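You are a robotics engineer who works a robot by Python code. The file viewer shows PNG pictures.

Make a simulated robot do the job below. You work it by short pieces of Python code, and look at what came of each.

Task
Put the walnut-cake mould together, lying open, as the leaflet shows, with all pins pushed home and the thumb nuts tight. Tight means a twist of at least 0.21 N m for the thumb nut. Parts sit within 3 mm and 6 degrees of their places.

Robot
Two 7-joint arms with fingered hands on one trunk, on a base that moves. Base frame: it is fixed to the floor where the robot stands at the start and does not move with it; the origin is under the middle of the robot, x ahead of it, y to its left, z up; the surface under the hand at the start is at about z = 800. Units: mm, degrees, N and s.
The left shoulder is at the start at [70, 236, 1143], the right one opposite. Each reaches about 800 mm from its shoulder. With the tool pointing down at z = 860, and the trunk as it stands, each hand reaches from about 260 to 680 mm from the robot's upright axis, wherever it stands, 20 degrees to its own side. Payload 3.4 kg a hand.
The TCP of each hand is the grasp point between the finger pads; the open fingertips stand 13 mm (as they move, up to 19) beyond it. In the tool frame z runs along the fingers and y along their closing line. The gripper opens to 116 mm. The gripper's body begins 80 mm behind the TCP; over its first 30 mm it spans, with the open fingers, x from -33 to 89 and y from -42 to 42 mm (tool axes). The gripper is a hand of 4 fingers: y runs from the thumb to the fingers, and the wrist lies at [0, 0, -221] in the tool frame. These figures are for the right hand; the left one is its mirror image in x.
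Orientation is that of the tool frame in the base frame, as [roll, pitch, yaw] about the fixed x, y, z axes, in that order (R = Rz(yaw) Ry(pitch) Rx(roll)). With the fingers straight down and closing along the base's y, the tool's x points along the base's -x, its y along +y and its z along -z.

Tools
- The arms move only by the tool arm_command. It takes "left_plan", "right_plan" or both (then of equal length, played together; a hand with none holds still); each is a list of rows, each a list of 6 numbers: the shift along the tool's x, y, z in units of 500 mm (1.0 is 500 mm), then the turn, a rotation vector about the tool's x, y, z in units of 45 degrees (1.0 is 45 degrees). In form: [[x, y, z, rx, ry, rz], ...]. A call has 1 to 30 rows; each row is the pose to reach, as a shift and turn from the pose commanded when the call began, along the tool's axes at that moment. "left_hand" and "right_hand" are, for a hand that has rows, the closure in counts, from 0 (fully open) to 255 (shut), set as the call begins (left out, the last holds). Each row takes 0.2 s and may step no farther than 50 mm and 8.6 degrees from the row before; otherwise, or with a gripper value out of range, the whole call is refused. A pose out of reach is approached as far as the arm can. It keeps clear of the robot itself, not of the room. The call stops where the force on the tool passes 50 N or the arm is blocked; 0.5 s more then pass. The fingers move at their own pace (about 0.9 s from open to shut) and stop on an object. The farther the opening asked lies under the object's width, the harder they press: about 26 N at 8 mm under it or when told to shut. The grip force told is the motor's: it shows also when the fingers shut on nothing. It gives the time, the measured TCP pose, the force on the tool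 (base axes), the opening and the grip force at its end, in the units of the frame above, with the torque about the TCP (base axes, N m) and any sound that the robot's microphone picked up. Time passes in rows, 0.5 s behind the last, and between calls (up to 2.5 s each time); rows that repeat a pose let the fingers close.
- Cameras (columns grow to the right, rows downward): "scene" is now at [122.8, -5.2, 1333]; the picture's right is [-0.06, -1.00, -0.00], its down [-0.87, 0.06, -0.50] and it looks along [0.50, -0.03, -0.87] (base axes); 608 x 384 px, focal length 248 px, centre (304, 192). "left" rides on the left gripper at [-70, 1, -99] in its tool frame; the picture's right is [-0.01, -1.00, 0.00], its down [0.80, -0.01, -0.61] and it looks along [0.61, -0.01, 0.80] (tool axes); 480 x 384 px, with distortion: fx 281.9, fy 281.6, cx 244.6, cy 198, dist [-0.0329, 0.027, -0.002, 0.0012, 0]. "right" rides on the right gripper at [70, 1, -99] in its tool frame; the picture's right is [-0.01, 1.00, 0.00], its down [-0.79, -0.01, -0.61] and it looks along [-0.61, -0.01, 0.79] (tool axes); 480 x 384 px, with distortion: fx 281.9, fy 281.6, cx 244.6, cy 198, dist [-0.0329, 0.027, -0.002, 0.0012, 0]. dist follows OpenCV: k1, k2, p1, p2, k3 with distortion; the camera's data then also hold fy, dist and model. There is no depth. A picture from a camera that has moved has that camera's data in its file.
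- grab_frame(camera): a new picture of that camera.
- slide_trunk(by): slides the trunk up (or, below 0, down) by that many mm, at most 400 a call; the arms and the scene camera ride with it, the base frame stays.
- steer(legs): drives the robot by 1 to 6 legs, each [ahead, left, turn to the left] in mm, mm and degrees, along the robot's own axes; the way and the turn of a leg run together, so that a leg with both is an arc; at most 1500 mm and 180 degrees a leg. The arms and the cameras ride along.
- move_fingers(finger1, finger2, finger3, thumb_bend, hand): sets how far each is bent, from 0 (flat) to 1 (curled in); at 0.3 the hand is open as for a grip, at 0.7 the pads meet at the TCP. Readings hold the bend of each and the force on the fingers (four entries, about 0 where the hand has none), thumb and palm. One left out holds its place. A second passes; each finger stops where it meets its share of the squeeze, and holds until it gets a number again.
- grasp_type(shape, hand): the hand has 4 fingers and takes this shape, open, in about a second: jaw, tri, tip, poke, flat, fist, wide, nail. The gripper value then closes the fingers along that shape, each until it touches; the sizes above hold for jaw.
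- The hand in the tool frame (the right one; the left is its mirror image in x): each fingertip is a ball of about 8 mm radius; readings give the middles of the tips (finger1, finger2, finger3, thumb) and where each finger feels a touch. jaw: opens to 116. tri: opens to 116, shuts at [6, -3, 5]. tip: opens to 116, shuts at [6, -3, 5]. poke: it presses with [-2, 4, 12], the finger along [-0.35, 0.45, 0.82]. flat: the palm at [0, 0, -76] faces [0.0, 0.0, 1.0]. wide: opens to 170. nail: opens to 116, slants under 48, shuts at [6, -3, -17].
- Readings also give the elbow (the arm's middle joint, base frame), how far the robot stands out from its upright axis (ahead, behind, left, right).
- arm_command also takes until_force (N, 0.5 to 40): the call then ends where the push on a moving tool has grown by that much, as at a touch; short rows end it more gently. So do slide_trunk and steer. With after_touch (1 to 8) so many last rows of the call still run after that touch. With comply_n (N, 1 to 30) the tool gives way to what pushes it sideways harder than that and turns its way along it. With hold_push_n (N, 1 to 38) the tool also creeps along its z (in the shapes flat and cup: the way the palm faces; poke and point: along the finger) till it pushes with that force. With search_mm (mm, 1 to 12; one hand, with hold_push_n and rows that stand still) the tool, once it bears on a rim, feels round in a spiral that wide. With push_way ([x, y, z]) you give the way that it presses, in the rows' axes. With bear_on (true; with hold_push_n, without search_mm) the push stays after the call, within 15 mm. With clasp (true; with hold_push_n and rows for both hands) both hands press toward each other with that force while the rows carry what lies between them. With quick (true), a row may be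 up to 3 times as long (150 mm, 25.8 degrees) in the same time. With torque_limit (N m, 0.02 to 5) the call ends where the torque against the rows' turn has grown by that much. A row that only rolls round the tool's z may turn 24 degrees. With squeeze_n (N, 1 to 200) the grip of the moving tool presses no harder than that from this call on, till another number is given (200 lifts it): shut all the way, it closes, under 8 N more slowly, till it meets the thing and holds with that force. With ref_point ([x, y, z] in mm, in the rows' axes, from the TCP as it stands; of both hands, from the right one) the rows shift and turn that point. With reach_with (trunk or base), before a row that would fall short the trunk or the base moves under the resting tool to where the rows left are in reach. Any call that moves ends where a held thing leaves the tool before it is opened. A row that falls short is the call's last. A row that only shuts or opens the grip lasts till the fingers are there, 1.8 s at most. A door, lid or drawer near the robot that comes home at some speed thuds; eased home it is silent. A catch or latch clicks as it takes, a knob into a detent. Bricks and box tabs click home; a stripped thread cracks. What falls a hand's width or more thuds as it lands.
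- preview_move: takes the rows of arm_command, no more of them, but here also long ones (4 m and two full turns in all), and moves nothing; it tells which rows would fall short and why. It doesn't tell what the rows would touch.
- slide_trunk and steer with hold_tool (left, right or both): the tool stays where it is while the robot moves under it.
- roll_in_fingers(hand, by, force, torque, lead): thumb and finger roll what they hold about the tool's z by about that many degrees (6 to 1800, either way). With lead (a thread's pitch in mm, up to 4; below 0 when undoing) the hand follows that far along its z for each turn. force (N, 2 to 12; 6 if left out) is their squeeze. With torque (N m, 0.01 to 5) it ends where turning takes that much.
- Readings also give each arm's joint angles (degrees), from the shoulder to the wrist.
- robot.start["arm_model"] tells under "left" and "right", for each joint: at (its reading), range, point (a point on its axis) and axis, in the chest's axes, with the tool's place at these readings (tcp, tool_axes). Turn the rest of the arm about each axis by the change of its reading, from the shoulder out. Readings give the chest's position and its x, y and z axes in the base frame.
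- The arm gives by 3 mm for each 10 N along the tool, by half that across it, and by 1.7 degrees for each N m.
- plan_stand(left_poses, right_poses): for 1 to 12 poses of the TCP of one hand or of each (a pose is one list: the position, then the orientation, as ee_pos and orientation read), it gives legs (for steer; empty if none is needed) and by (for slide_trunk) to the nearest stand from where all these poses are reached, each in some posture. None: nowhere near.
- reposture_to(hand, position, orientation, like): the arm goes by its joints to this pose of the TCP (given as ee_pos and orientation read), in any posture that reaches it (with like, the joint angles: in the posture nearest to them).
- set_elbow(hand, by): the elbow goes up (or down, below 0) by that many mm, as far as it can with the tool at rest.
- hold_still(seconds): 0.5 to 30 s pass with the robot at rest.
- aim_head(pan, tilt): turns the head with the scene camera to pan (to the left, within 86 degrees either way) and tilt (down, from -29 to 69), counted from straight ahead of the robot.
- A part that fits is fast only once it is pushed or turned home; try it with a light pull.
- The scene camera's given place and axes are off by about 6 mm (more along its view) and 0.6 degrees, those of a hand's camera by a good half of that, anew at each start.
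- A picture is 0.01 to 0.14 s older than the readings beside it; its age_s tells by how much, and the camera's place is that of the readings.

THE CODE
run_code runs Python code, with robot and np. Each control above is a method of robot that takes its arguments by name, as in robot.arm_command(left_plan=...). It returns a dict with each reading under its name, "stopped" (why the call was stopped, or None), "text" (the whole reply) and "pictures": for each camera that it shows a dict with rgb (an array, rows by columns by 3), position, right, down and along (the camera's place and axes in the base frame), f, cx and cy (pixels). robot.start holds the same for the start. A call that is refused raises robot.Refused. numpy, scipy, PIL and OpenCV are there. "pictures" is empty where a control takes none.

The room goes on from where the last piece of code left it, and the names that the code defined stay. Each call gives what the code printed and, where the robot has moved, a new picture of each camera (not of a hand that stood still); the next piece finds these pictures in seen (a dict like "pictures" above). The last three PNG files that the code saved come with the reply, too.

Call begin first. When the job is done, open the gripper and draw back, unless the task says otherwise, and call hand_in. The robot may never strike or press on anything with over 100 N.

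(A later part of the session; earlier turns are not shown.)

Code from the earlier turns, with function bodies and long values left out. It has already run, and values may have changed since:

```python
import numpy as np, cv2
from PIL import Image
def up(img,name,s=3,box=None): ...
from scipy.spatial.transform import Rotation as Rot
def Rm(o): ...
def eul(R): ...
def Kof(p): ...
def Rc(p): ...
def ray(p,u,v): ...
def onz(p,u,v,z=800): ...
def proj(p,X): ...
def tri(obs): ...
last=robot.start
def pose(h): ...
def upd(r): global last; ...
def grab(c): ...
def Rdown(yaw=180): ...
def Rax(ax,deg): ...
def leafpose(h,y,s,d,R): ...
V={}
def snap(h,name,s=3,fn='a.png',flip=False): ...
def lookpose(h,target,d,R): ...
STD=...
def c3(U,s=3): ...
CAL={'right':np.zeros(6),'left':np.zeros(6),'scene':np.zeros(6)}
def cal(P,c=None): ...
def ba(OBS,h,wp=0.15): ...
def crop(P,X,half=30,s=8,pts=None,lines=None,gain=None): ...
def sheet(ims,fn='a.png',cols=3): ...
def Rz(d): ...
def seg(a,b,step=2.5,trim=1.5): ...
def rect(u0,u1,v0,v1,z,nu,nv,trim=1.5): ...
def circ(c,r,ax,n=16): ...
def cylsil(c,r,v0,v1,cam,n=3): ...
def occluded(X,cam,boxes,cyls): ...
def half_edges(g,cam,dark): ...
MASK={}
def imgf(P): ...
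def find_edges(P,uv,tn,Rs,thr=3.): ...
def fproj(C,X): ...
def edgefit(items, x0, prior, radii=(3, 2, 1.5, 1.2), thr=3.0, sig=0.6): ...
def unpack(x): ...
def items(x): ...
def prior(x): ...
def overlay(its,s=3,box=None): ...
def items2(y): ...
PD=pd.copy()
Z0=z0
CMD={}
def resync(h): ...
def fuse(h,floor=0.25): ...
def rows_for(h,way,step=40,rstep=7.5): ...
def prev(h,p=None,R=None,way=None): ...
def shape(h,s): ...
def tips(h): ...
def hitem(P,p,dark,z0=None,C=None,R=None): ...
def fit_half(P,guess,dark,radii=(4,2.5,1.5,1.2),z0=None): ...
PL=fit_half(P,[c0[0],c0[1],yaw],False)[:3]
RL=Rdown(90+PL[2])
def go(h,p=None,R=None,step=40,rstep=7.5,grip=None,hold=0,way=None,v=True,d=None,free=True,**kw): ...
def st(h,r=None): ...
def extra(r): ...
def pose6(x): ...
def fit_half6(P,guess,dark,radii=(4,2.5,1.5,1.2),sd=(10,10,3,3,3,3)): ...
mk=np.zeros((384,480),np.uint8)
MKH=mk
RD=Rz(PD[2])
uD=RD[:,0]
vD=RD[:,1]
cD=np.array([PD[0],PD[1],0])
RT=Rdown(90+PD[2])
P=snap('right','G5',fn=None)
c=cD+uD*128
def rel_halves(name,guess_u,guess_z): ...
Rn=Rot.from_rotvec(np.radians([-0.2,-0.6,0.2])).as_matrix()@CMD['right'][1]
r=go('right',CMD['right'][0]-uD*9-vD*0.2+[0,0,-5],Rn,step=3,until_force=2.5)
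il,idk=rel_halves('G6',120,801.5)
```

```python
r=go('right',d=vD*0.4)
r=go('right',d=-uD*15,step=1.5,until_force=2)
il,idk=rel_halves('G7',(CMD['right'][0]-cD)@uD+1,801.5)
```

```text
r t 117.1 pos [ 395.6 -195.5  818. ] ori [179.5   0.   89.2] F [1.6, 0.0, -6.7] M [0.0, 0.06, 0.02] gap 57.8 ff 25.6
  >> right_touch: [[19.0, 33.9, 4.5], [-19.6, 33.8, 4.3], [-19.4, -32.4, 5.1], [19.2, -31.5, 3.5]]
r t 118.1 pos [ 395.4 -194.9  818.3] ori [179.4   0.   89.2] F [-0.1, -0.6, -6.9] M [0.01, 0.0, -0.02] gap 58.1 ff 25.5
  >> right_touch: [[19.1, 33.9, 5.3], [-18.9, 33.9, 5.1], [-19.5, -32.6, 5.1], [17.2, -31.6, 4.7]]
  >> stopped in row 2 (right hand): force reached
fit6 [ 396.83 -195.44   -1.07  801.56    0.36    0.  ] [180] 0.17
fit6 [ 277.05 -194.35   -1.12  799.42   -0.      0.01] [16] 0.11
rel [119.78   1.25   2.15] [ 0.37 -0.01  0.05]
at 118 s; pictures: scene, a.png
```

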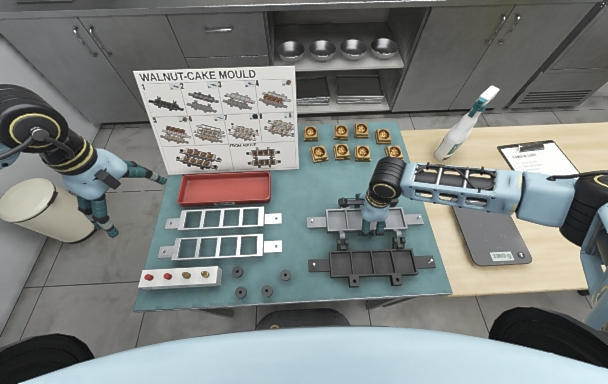

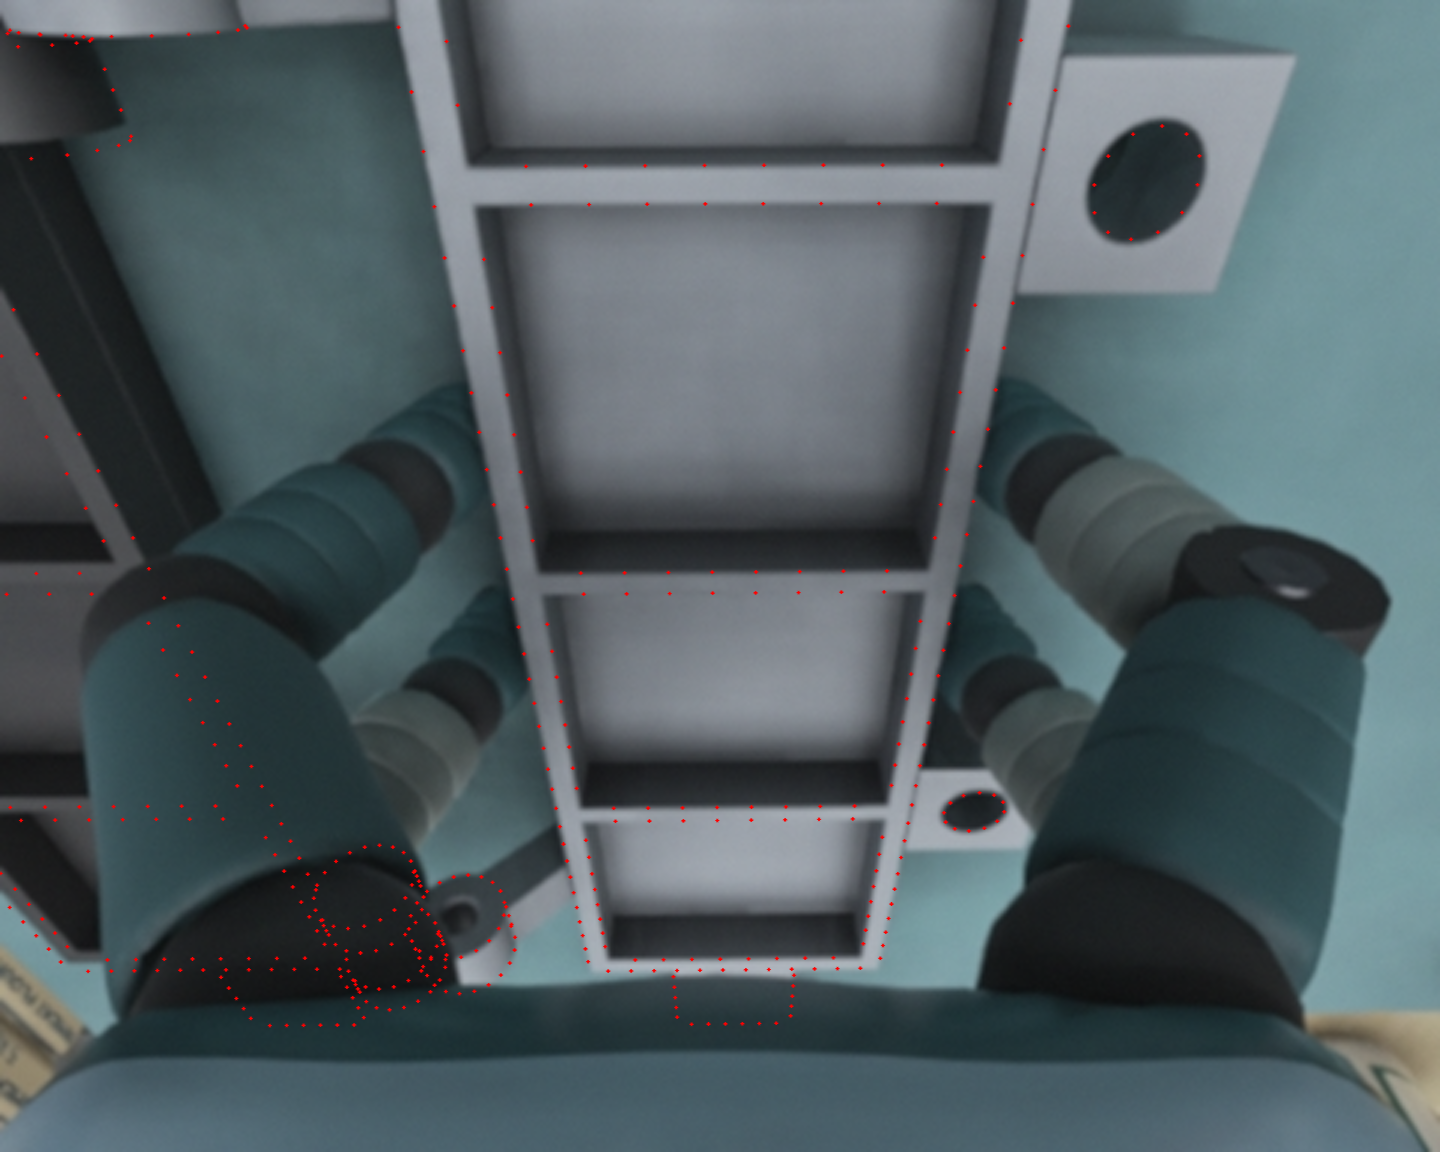

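```python
def still(h,n=4,**kw):
    r=upd(robot.arm_command(**{h+'_plan':[[0]*6]*n},**kw)); return r
def mf(h): return np.array(last[h+'_mean force']) if h+'_mean force' in last else None
for i in range(3):
    r=go('right',d=-uD*1.5,hold=4,v=False,free=False); print(r['right_ee_pos'],mf('right'),r['right_moment'])
P=snap('right','G8',fn='a.png')
```

```text
[395.0, -195.4, 817.8] [ 4.31 -0.72 -5.79] [-0.01, 0.14, 0.01]
[394.0, -195.1, 817.4] [ 5.9  -0.3  -5.97] [0.01, 0.13, 0.04]
[393.8, -195.5, 818.5] [ 8.31 -0.79 -5.5 ] [-0.03, 0.21, 0.04]
at 121 s; pictures: scene, a.png
```

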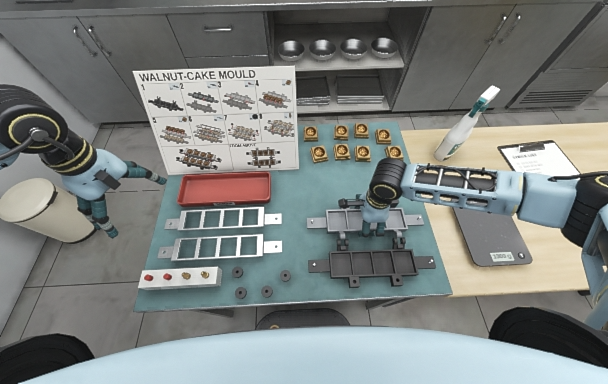

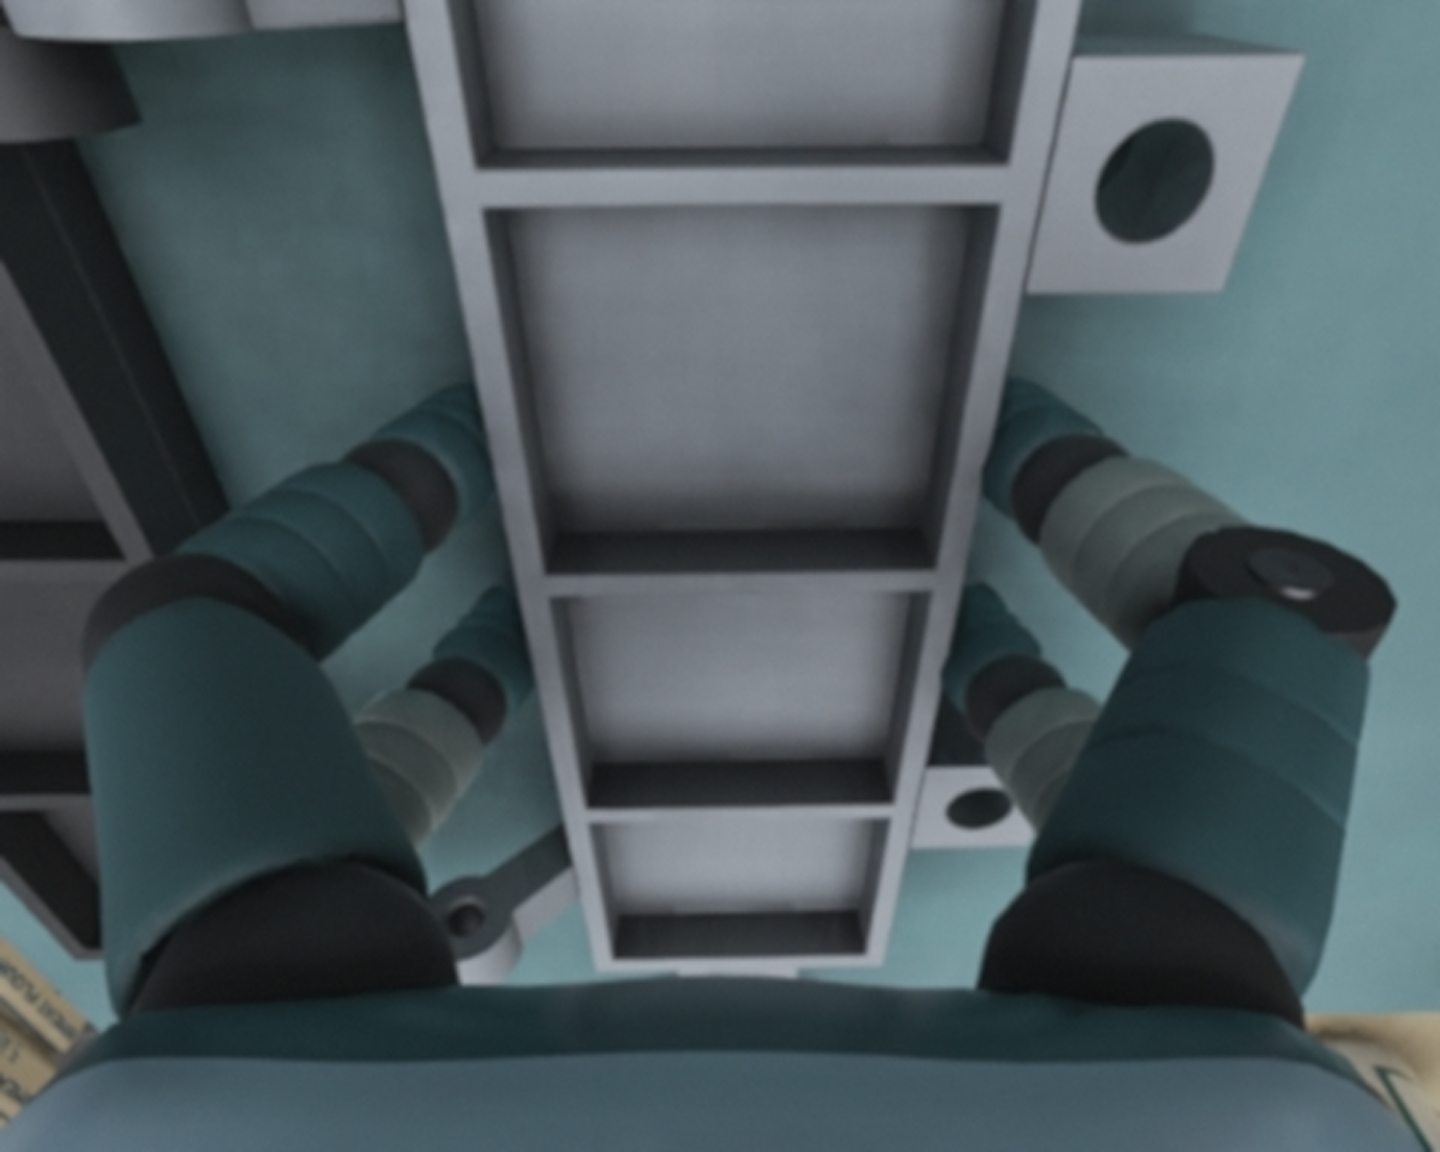

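```python
r=go('right',d=uD*5.5,v=False)
ims=[]
for i in range(4):
    P=snap('right','G9',fn=None)
    im=cv2.resize(P['rgb'][:60,:100],None,fx=8,fy=8,interpolation=cv2.INTER_CUBIC); ims.append((255*(im/255.)**0.6).astype(np.uint8))
    print(cal(P)['position'],CMD['right'][0])
    if i<3: r=go('right',d=vD*0.6,v=False,hold=2); print(mf('right'))
sheet(ims,cols=2)
```

```text
[ 398.69 -123.27  921.25] [ 396.23 -195.98  817.35]
[-0.03  0.09 -6.29]
[ 397.38 -122.17  922.64] [ 396.24 -195.38  817.35]
[-0.19  0.21 -6.33]
[ 397.48 -121.97  922.25] [ 396.25 -194.78  817.35]
[ 0.24 -0.09 -6.49]
[ 397.39 -121.47  920.85] [ 396.26 -194.18  817.35]
at 124 s; pictures: scene, a.png
```

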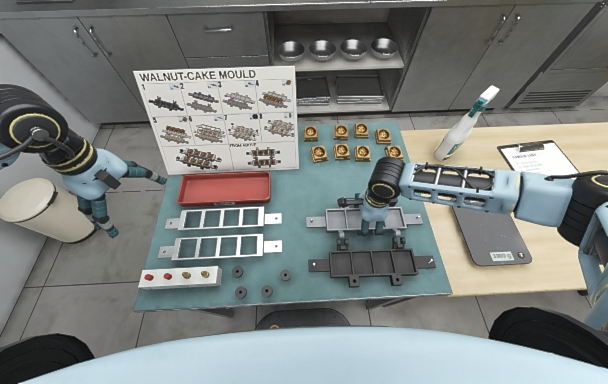

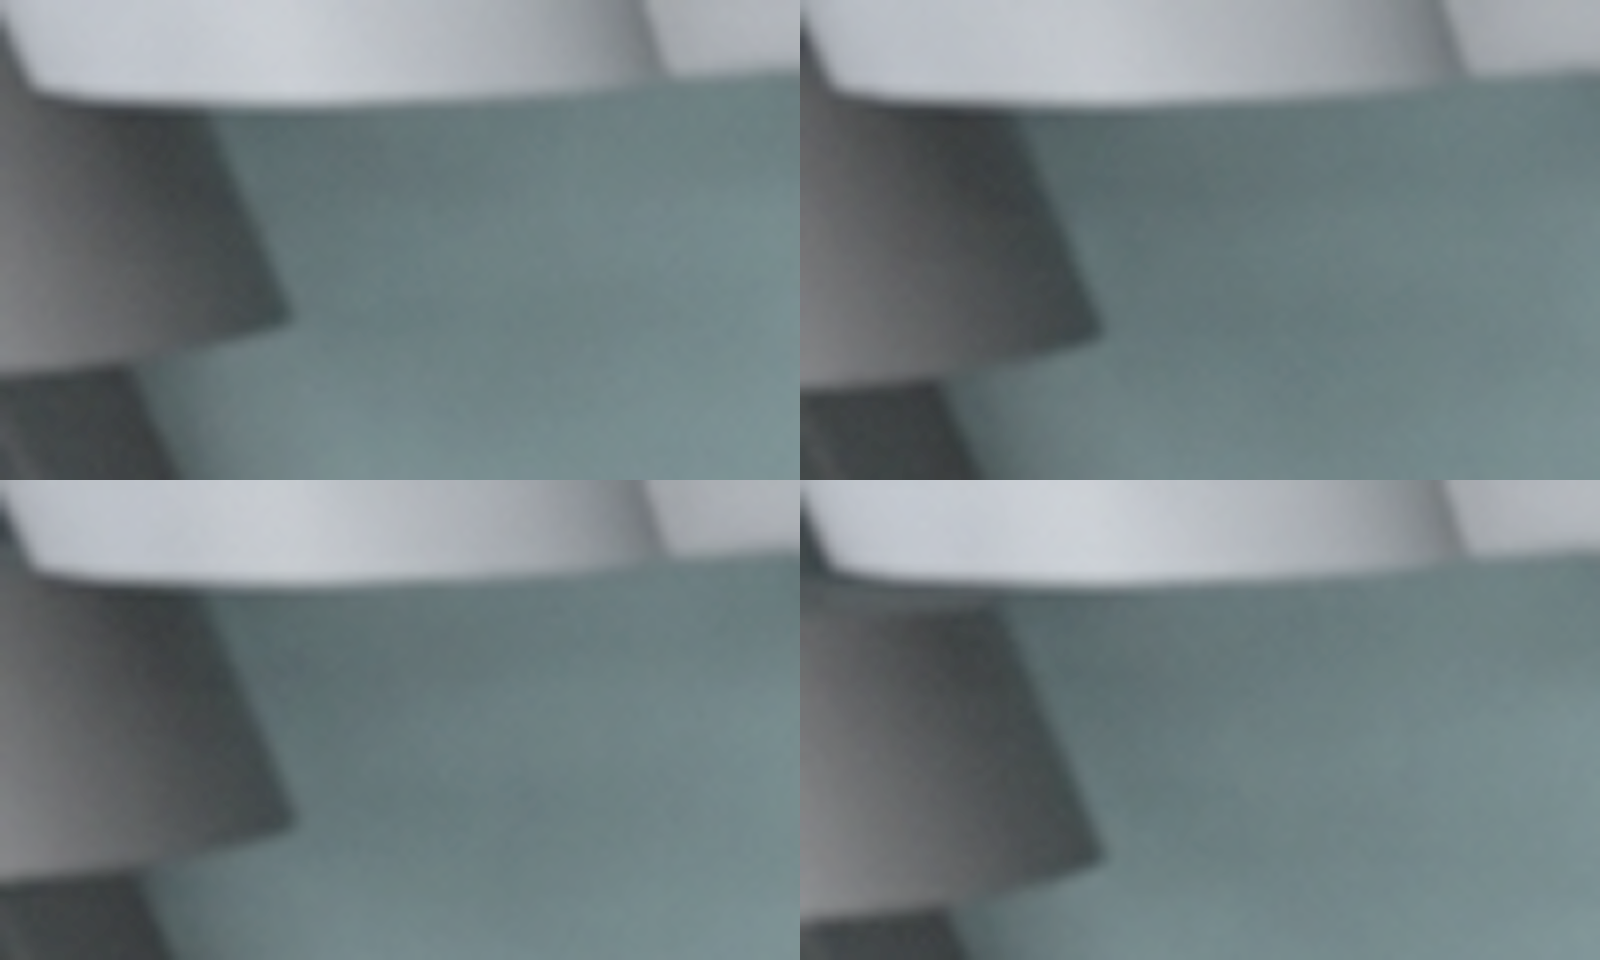

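```python
r=go('right',d=-uD*14,step=1.5,until_force=3)
P=snap('right','G9',fn='a.png')
```

```text
r t 125.6 pos [ 395.4 -192.8  817.8] ori [179.6   0.   89.2] F [2.0, -0.4, -5.7] M [0.01, 0.03, 0.04] gap 58.1 ff 26.2
  >> right_touch: [[18.8, 34.8, 4.7], [-19.0, 34.6, 4.7], [-18.9, -31.0, 3.9], [17.7, -31.4, 4.2]]
  >> stopped in row 4 (right hand): force reached
at 126 s; pictures: scene, a.png
```

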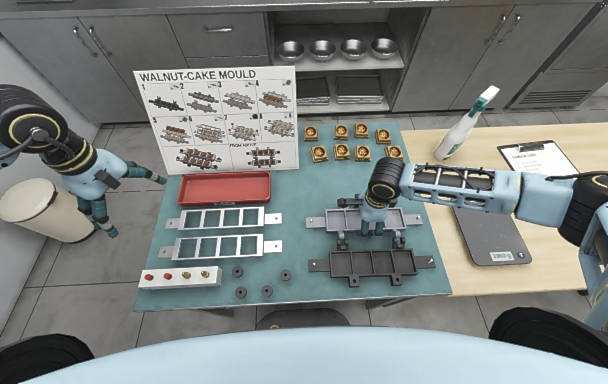

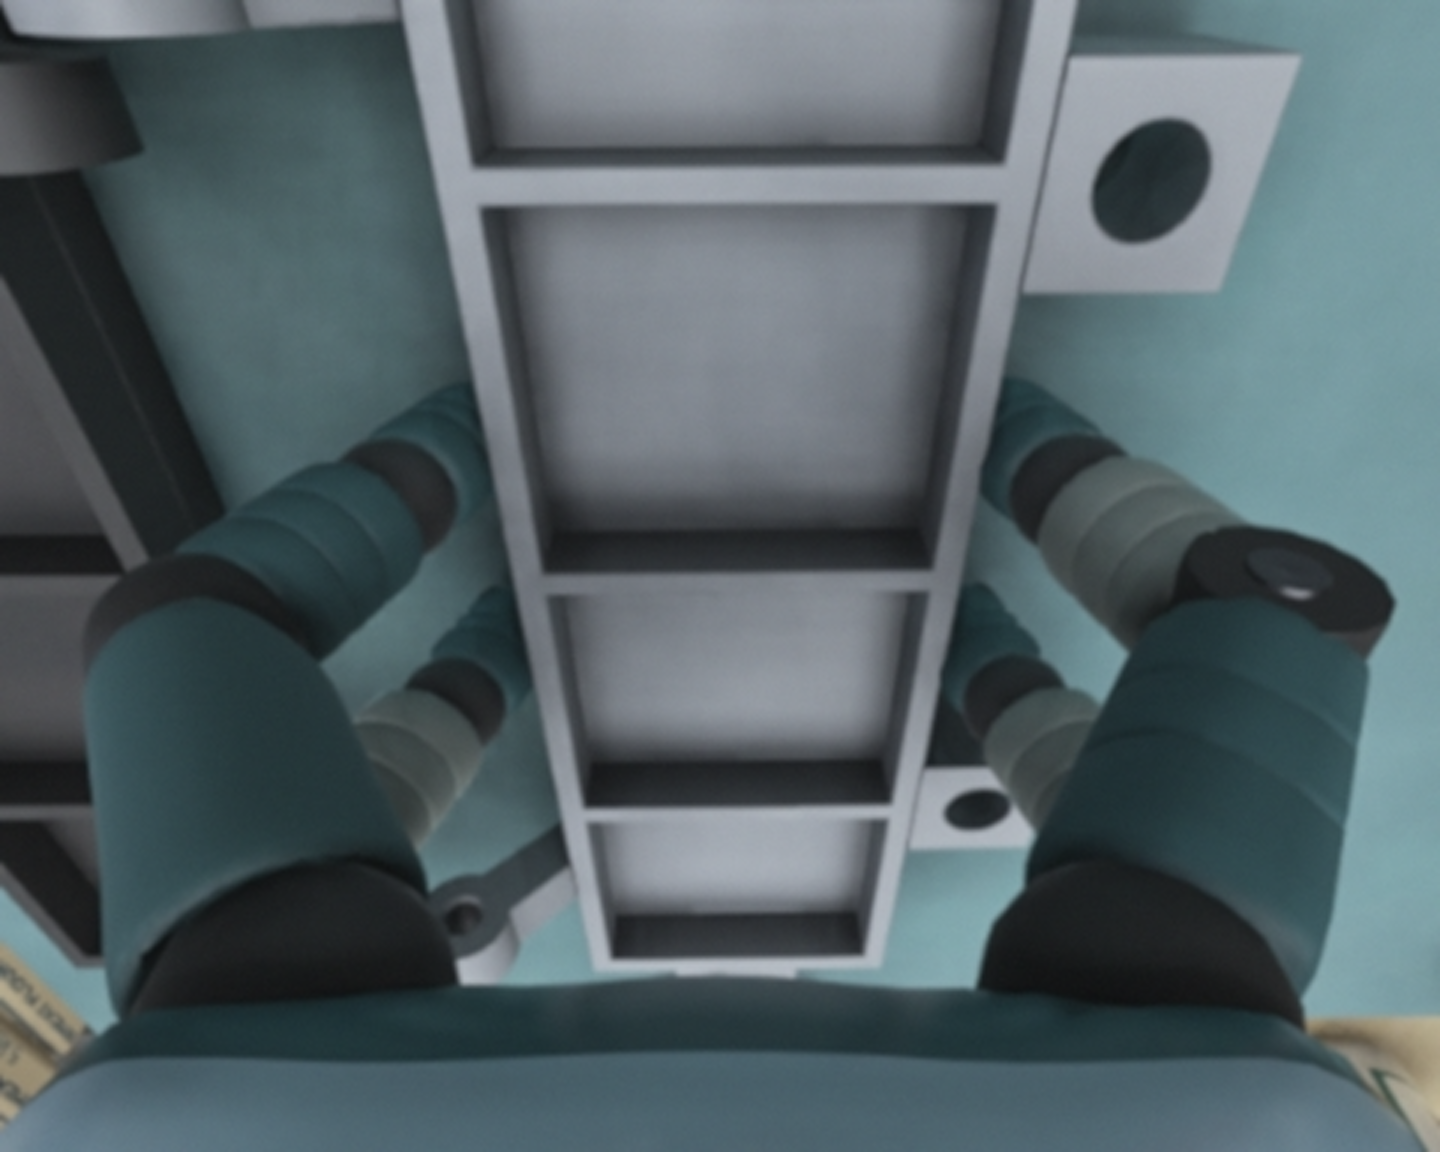

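```python
ims=[]
def gapim():
    P=snap('right','G9',fn=None)
    im=cv2.resize(P['rgb'][:60,:100],None,fx=5,fy=5,interpolation=cv2.INTER_CUBIC); return (255*(im/255.)**0.6).astype(np.uint8)
r=go('right',d=-uD*0.8,hold=3,v=False,free=False); print(mf('right'))
for i in range(6):
    r=go('right',d=-vD*0.4,hold=3,v=False,free=False); f=mf('right'); print(i,r['right_ee_pos'],f); ims.append(gapim())
    if f[0]<1.0: break
sheet(ims,cols=3)
```

```text
[ 2.44 -0.72 -5.38]
0 [395.6, -193.5, 819.9] [ 3.04 -0.16 -6.1 ]
1 [395.6, -193.6, 819.8] [ 3.29  1.   -5.41]
2 [393.5, -195.2, 816.6] [ 1.02  0.47 -6.11]
3 [393.8, -195.0, 816.9] [ 0.01  0.14 -6.17]
at 130 s; pictures: scene, a.png
```

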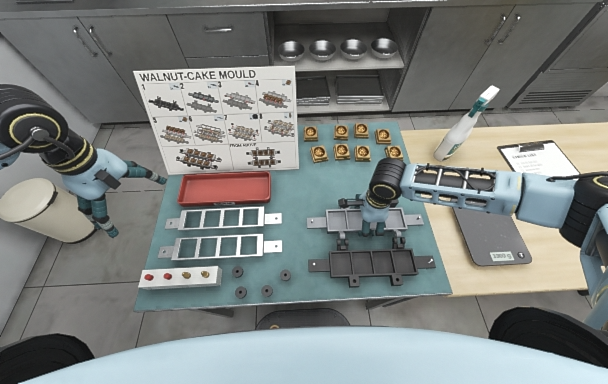

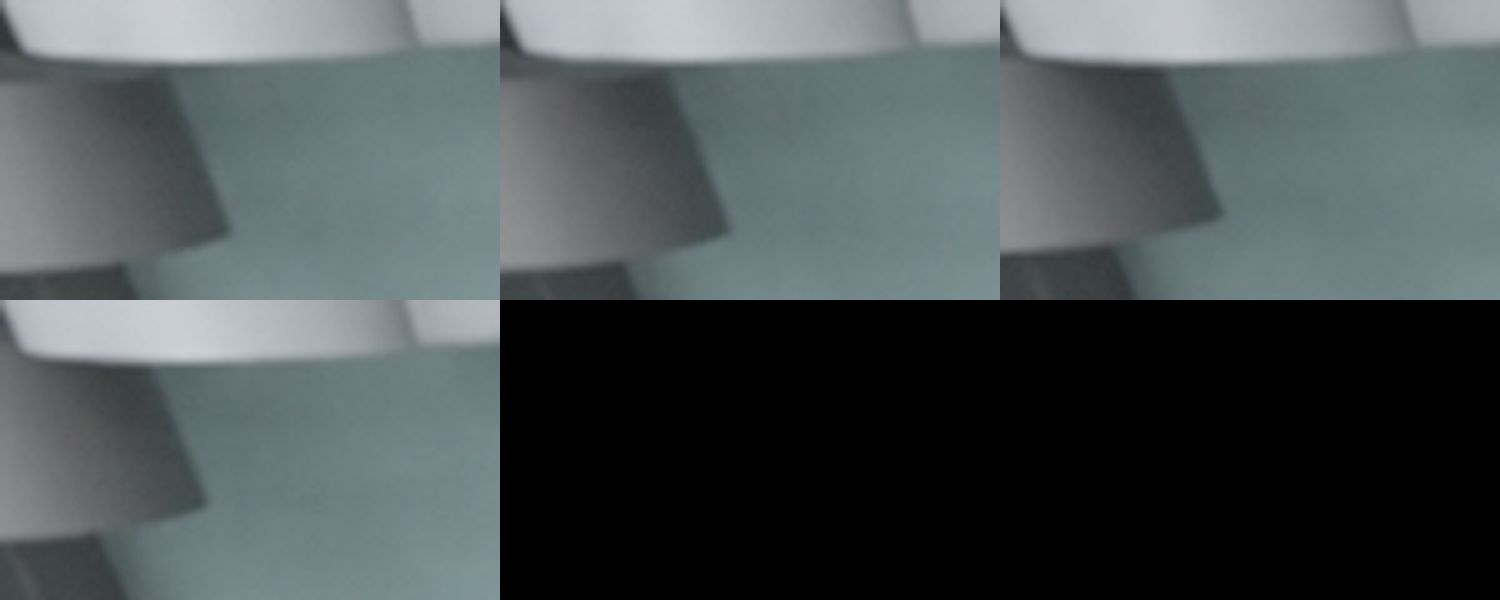

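```python
PL0=np.array([522.82,-196.65,1.3])
for i in range(2,10):
    P=V['T%d'%i]; x0=np.zeros(6)
    def it(x): return [hitem(P,PL0,False,Z0,cal(P,CAL['right']+x))]
    x,info=edgefit(it,x0,lambda x:x/[3,3,3,.07,.07,.07],radii=(2.5,1.5))
    C=cal(P,CAL['right']+x); print(i,C['position']-[10*i,0,0],cal(P)['position']-[10*i,0,0],P['tcp']-[10*i,0,0],info['n'])
```

```text
2 [ 265.32 -248.31 1031.81] [ 265.08 -248.89 1032.15] [ 338.4 -250.7  928.2] [239]
3 [ 265.38 -248.51 1032.41] [ 265.67 -247.99 1032.55] [ 339.  -250.   928.6] [233]
4 [ 265.9  -248.01 1033.2 ] [ 266.88 -247.19 1034.55] [ 338.  -249.4  929.3] [230]
5 [ 265.67 -247.31 1033.65] [ 265.78 -247.39 1033.65] [ 339.6 -248.   929.1] [229]
6 [ 265.4  -248.33 1033.02] [ 265.28 -249.49 1033.35] [ 338.3 -248.8  929.2] [228]
7 [ 266.51 -247.84 1033.61] [ 266.58 -247.89 1034.15] [ 339.7 -249.9  930. ] [231]
8 [ 266.43 -248.43 1034.21] [ 266.69 -248.09 1035.15] [ 340.8 -250.5  929.8] [230]
9 [ 266.11 -248.53 1034.57] [ 266.78 -248.59 1034.95] [ 339.5 -250.3  931.2] [237]
at 130 s; pictures: none, as the robot has not moved
```

```python
p0=CMD['right'][0].copy()
way=[(p0-uD*2.0,None)]+[(p0-uD*(2.0+0.12*k)+vD*0.2*k,None) for k in range(1,11)]+[(p0-uD*3.5+vD*(2-0.25*k),None) for k in range(1,5)]
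r=go('right',way=way,hold=3,free=False)
sheet([gapim()],cols=1)
```

```text
r t 133.9 pos [ 390.3 -193.7  818.2] ori [179.6  -0.1  89.4] F [-0.9, -1.7, -7.6] M [0.0, 0.01, 0.1] gap 58.1 ff 25.9
  >> left_mean force: [0.03, -0.22, -0.15]
  >> right_mean force: [-0.29, -0.92, -6.75]
  >> right_touch: [[18.6, 35.3, 5.3], [-18.9, 34.7, 4.4], [-19.3, -31.3, 4.1], [18.1, -30.9, 3.7]]
at 134 s; pictures: scene, right, a.png
```

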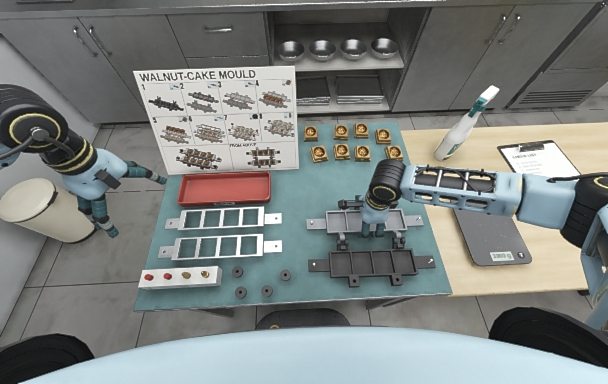

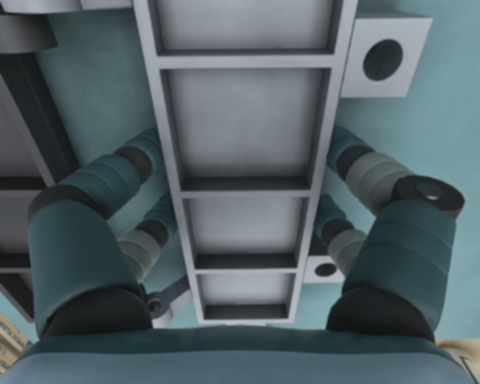

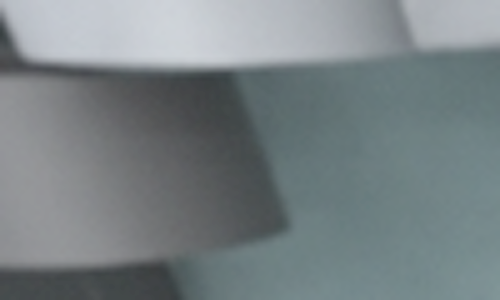

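```python
r=go('right',d=-vD*0.3,v=False)
r=go('right',d=-uD*8+[0,0,-0.5],step=1.5,until_force=3)
r=go('right',d=-uD*8,step=1.0,until_force=3)
P=snap('right','G10',fn='a.png')
```

```text
r t 136.0 pos [ 382.4 -194.1  816.3] ori [179.6   0.   89.3] F [-0.7, -0.4, -7.5] M [0.0, 0.05, 0.02] gap 58.1 ff 25.5
  >> right_touch: [[18.5, 34.5, 5.1], [-18.9, 35.0, 4.8], [-19.1, -31.1, 3.9], [17.5, -31.0, 4.0]]
r t 138.2 pos [ 377.2 -192.9  815.6] ori [179.4   0.1  89.1] F [1.0, -0.4, -7.4] M [0.0, 0.03, -0.01] gap 58.1 ff 26.3
  >> right_touch: [[19.5, 35.1, 5.2], [-18.8, 34.8, 5.4], [-20.3, -30.8, 4.1], [17.7, -31.2, 3.7]]
  >> stopped in row 8 (right hand): force reached
at 138 s; pictures: scene, right, a.png
```

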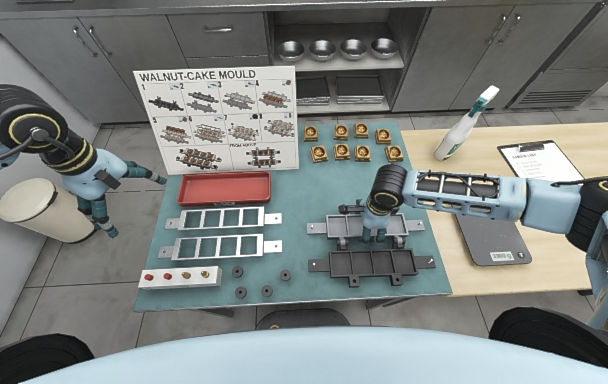

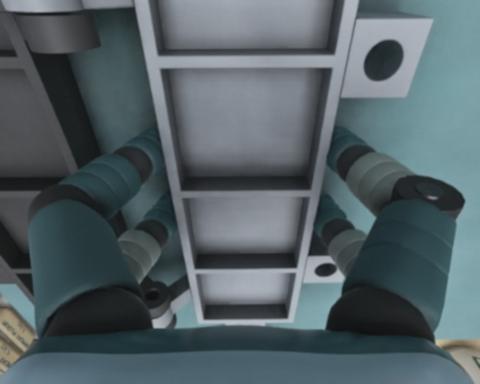

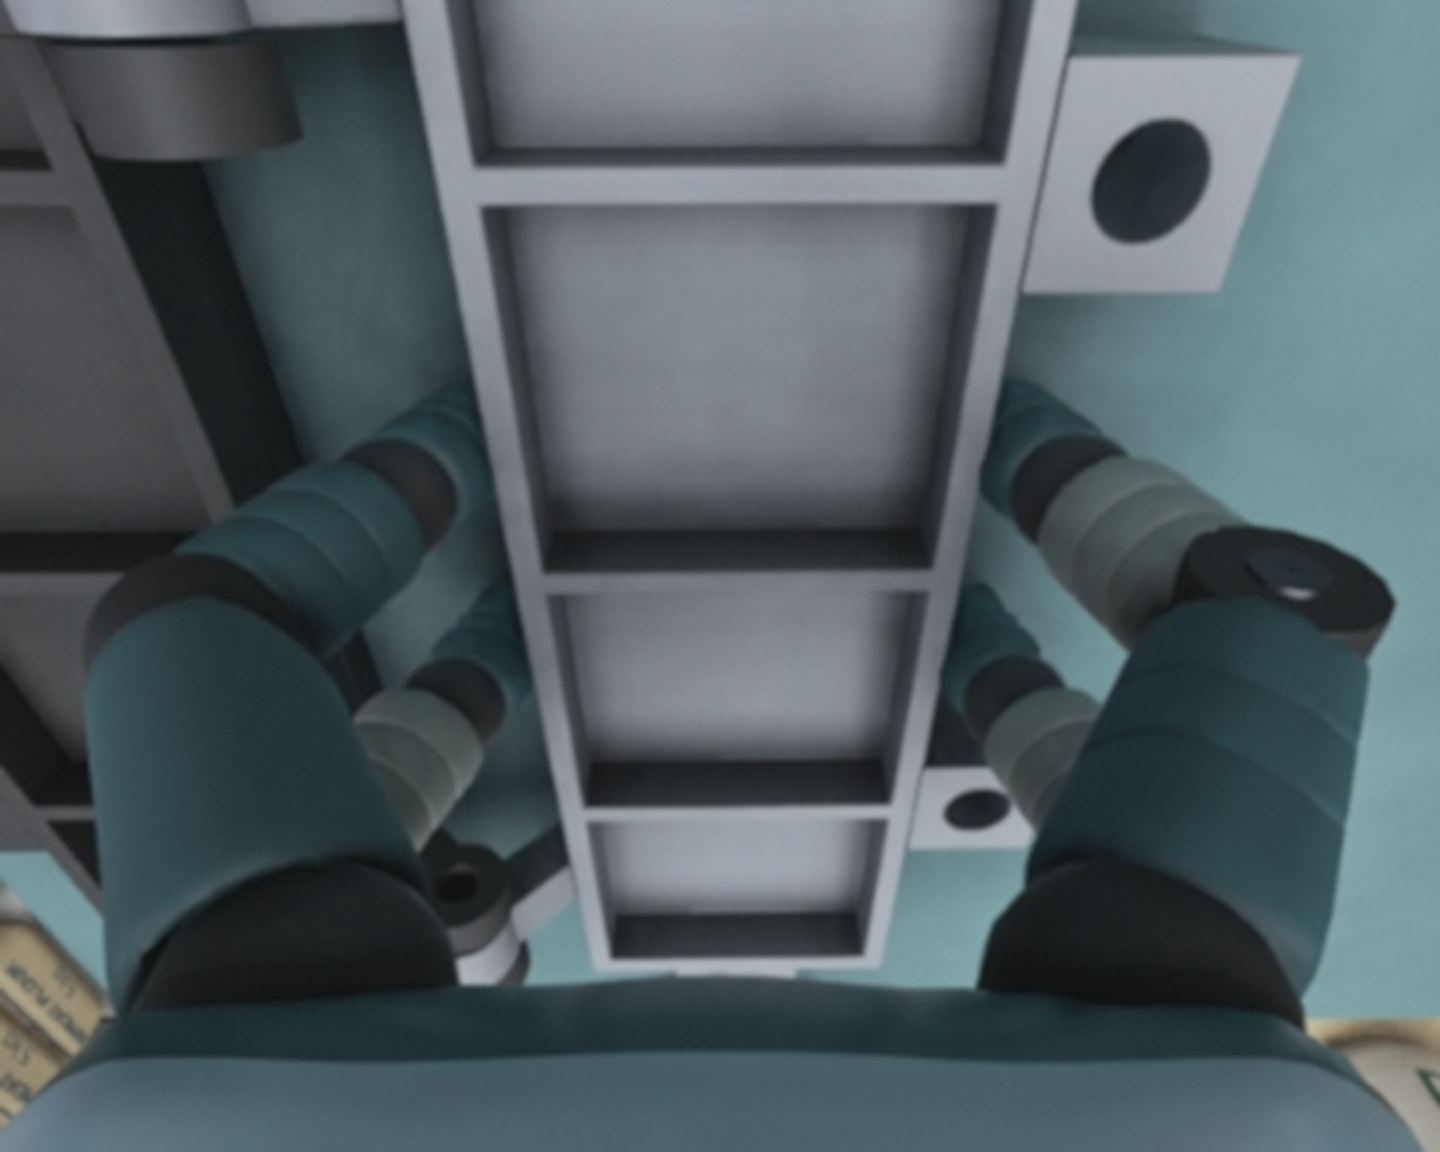

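```python
def rel_halves(P,gl,gd,fn='a.png',mask=None):
    if mask is not None: P['mask']=mask
    xl,il=fit_half6(P,gl,False)
    xd,idk=fit_half6(P,gd,True,sd=(5,5,1,2,.3,.3))
    if fn: Image.fromarray(overlay([il,idk],3)).save(fn)
    print('rel',idk[3].T@(il[4]-idk[4]),eul(idk[3].T@il[3])); return il,idk
c=cD+uD*102.5
il,idk=rel_halves(P,[c[0],c[1]+1,PD[2],800,0,0],[PD[0],PD[1],PD[2],Z0,0,0],mask=MKH)
```

```text
fit6 [ 379.01 -192.81   -1.21  801.18    0.52    0.26] [140] 0.14
fit6 [ 275.83 -194.9    -0.91  799.88   -0.14   -0.05] [47] 0.1
rel [103.13   3.73   1.22] [ 0.66  0.31 -0.31]
at 138 s; pictures: a.png
```

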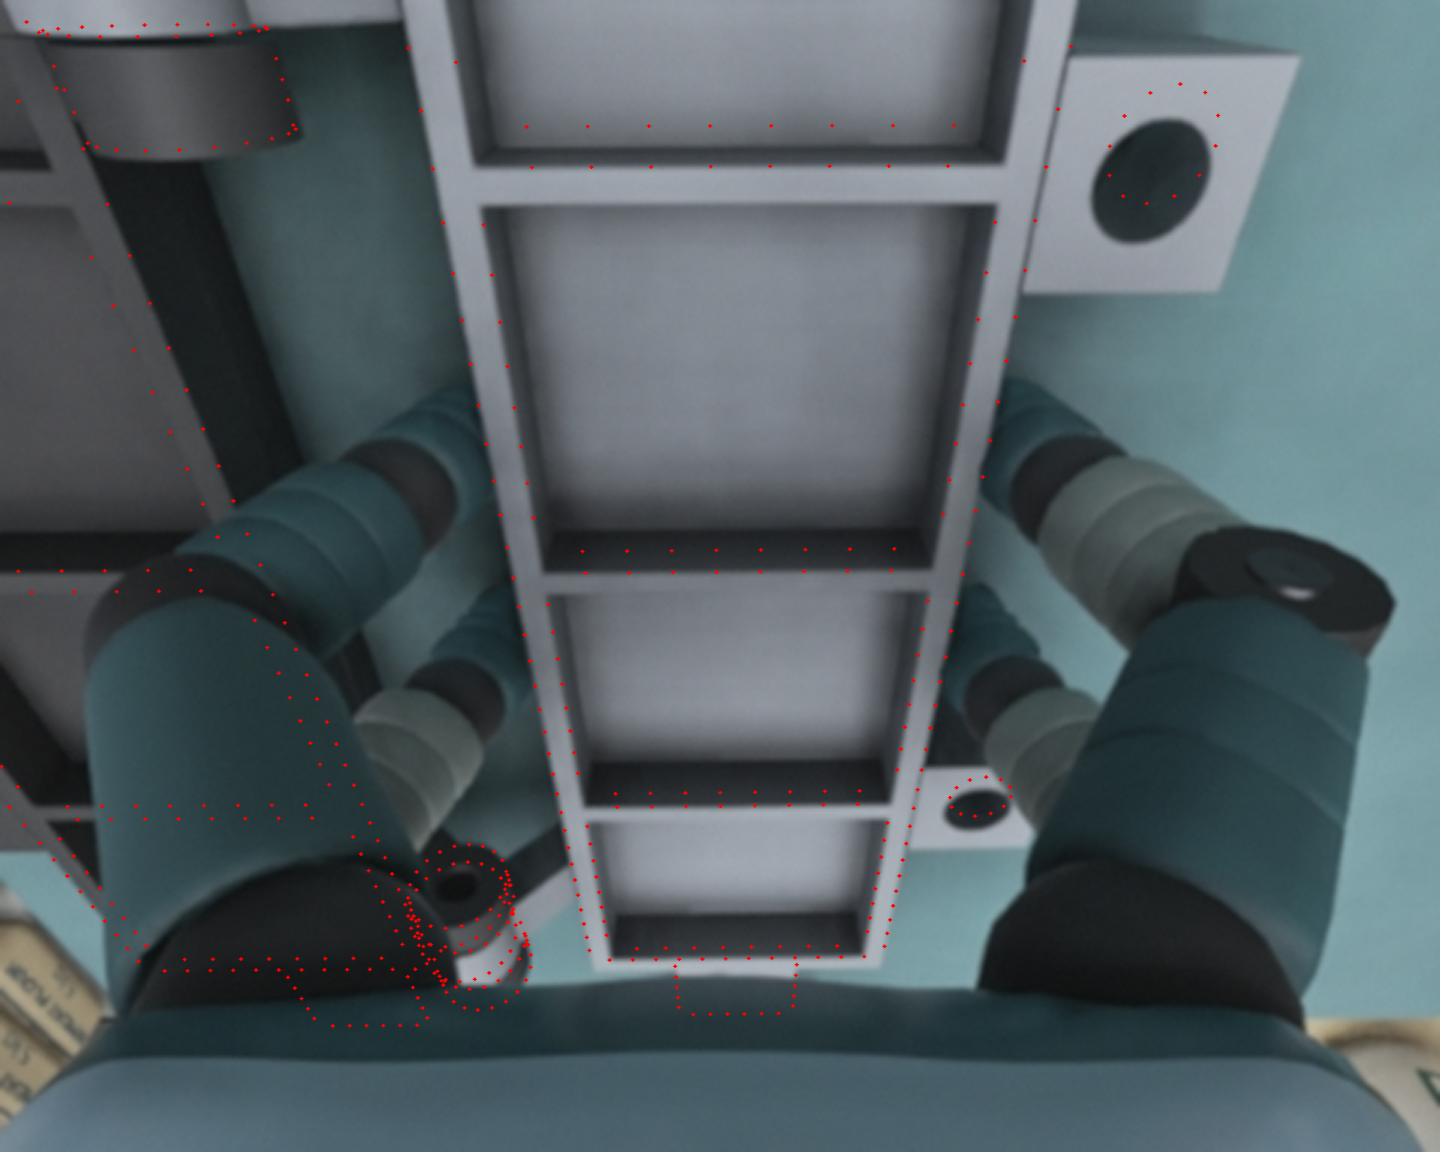

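```python
def gradim(P):
    if 'grad' not in P:
        F=imgf(P); P['grad']=np.array([[cv2.Sobel(f,cv2.CV_64F,1,0,ksize=3)/8 for f in F],[cv2.Sobel(f,cv2.CV_64F,0,1,ksize=3)/8 for f in F]])
    return P['grad']
def vis(it):
    P,C,E,R,t,bx,cy=it; X=E[:,:3]@R.T+t; uv=fproj(C,X); H,W=P['rgb'].shape[:2]
    ok=(uv[:,0]>4)&(uv[:,0]<W-5)&(uv[:,1]>4)&(uv[:,1]<H-5)&((X-C['position'])@C['along']>20)
    mk=P.get('mask',MASK.get(P['hand']))
    if mk is not None: ok&=mk[np.clip(uv[:,1].astype(int),0,H-1),np.clip(uv[:,0].astype(int),0,W-1)]==0
    return ok&~occluded(E[:,:3],R.T@(C['position']-t),bx,cy)
def coarse(it,rng=5,stp=0.5,yaws=(0,),cap=10):
    P,C,E,R,t,bx,cy=it; E=E[vis(it)]; Gd=gradim(P); best=(-1,); H,W=P['rgb'].shape[:2]
    ds=np.arange(-rng,rng+.01,stp); D=np.array([[a,b,0] for a in ds for b in ds])
    for yw in yaws:
        R2=Rz(yw)@R; X=E[:,:3]@R2.T+t; uv=fproj(C,X); tn=fproj(C,X+.5*E[:,3:]@R2.T)-uv; tn/=np.linalg.norm(tn,axis=1)[:,None]+1e-9
        U=fproj(C,(X[None]+D[:,None]).reshape(-1,3)).reshape(len(D),-1,2)
        iu=np.clip(np.round(U[...,0]).astype(int),0,W-1); iv=np.clip(np.round(U[...,1]).astype(int),0,H-1)
        g=np.sqrt(((-Gd[0][:,iv,iu]*tn[:,1]+Gd[1][:,iv,iu]*tn[:,0])**2).mean(0))
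        s=np.minimum(g,cap).mean(1); i=s.argmax()
        if s[i]>best[0]: best=(s[i],D[i],yw)
    return best
def fit_half6(P,guess,dark,radii=(2.5,1.5,1.2),sd=(10,10,3,3,3,3),rng=5,yaws=(-1,0,1),v=True):
    C=cal(P); x0=np.array(guess,float)
    def it(x):
        R,t=pose6(x); return [hitem(P,x,dark,x[3],C,R)]
    if rng:
        s,d,yw=coarse(it(x0)[0],rng,yaws=yaws); x0[:2]+=d[:2]; x0[2]+=yw
    x,info=edgefit(it,x0,lambda x:(x-x0)/np.array(sd),radii=radii)
    if v: print('fit6',x,info['n'],round(info['mad'],2))
    return x,it(x)[0]
il,idk=rel_halves(P,[c[0],c[1]+1,PD[2],800,0,0],[PD[0],PD[1],PD[2],Z0,0,0],mask=MKH)
```

```text
fit6 [ 378.91 -196.73   -1.22  801.1     0.25    0.28] [178] 0.15
fit6 [ 275.59 -195.46   -1.05  799.65   -0.01    0.12] [57] 0.16
rel [103.33   0.62   1.66] [ 0.25  0.16 -0.17]
at 138 s; pictures: a.png
```

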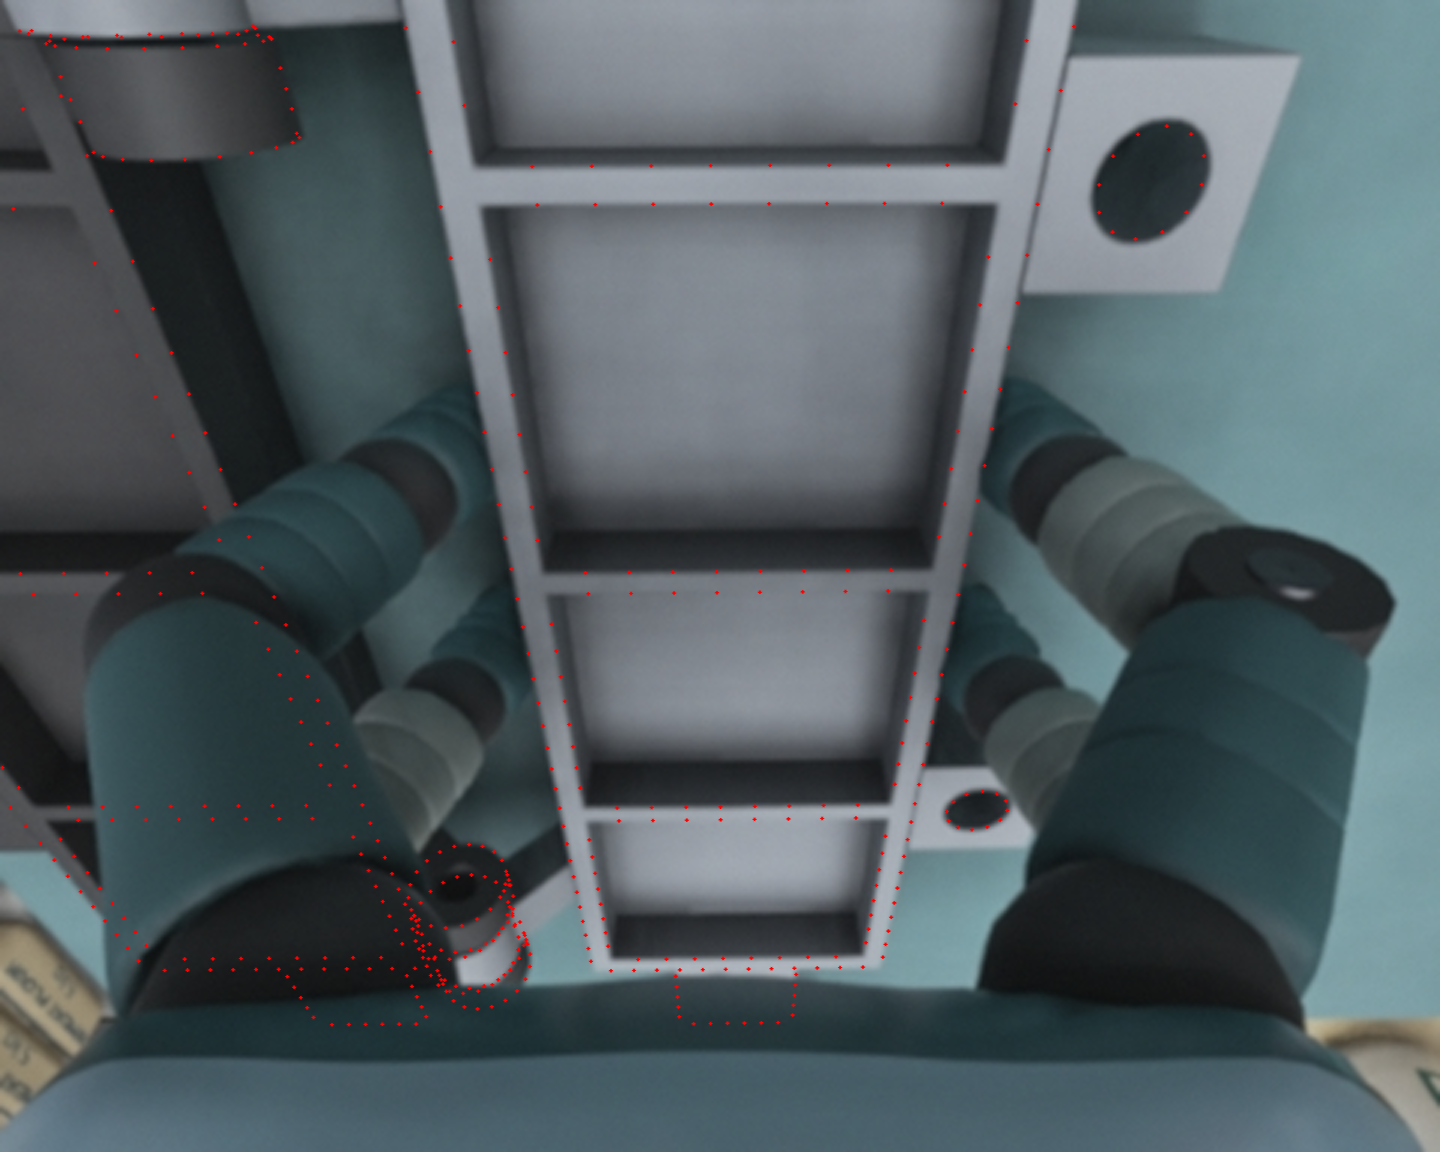

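```python
for i in range(7):
    r=go('right',d=[0,0,-0.9],hold=3,v=False,free=False); f=mf('right'); print(i,r['right_ee_pos'],f,r['right_moment'])
    if f[2]>-0.5: break
P=snap('right','G11',fn=None)
il,idk=rel_halves(P,[c[0],c[1],PD[2],799.5,0,0],[PD[0],PD[1],PD[2],Z0,0,0],mask=MKH)
```

```text
0 [376.5, -193.6, 816.3] [ 1.55 -0.99 -5.74] [-0.01, 0.03, -0.02]
1 [376.4, -193.6, 816.1] [ 2.9  -0.99 -5.01] [-0.03, 0.07, -0.06]
2 [377.2, -194.4, 816.2] [ 1.26 -1.44 -3.21] [-0.05, 0.03, -0.05]
3 [377.2, -194.4, 815.9] [ 2.44 -1.89  0.08] [-0.05, -0.01, -0.04]
fit6 [ 377.93 -195.46   -1.11  798.75    0.08    0.13] [181] 0.15
fit6 [ 274.66 -194.09   -1.03  798.79    0.17    0.15] [58] 0.1
rel [103.28   0.48   0.22] [-0.08 -0.03 -0.08]
at 142 s; pictures: scene, a.png
```

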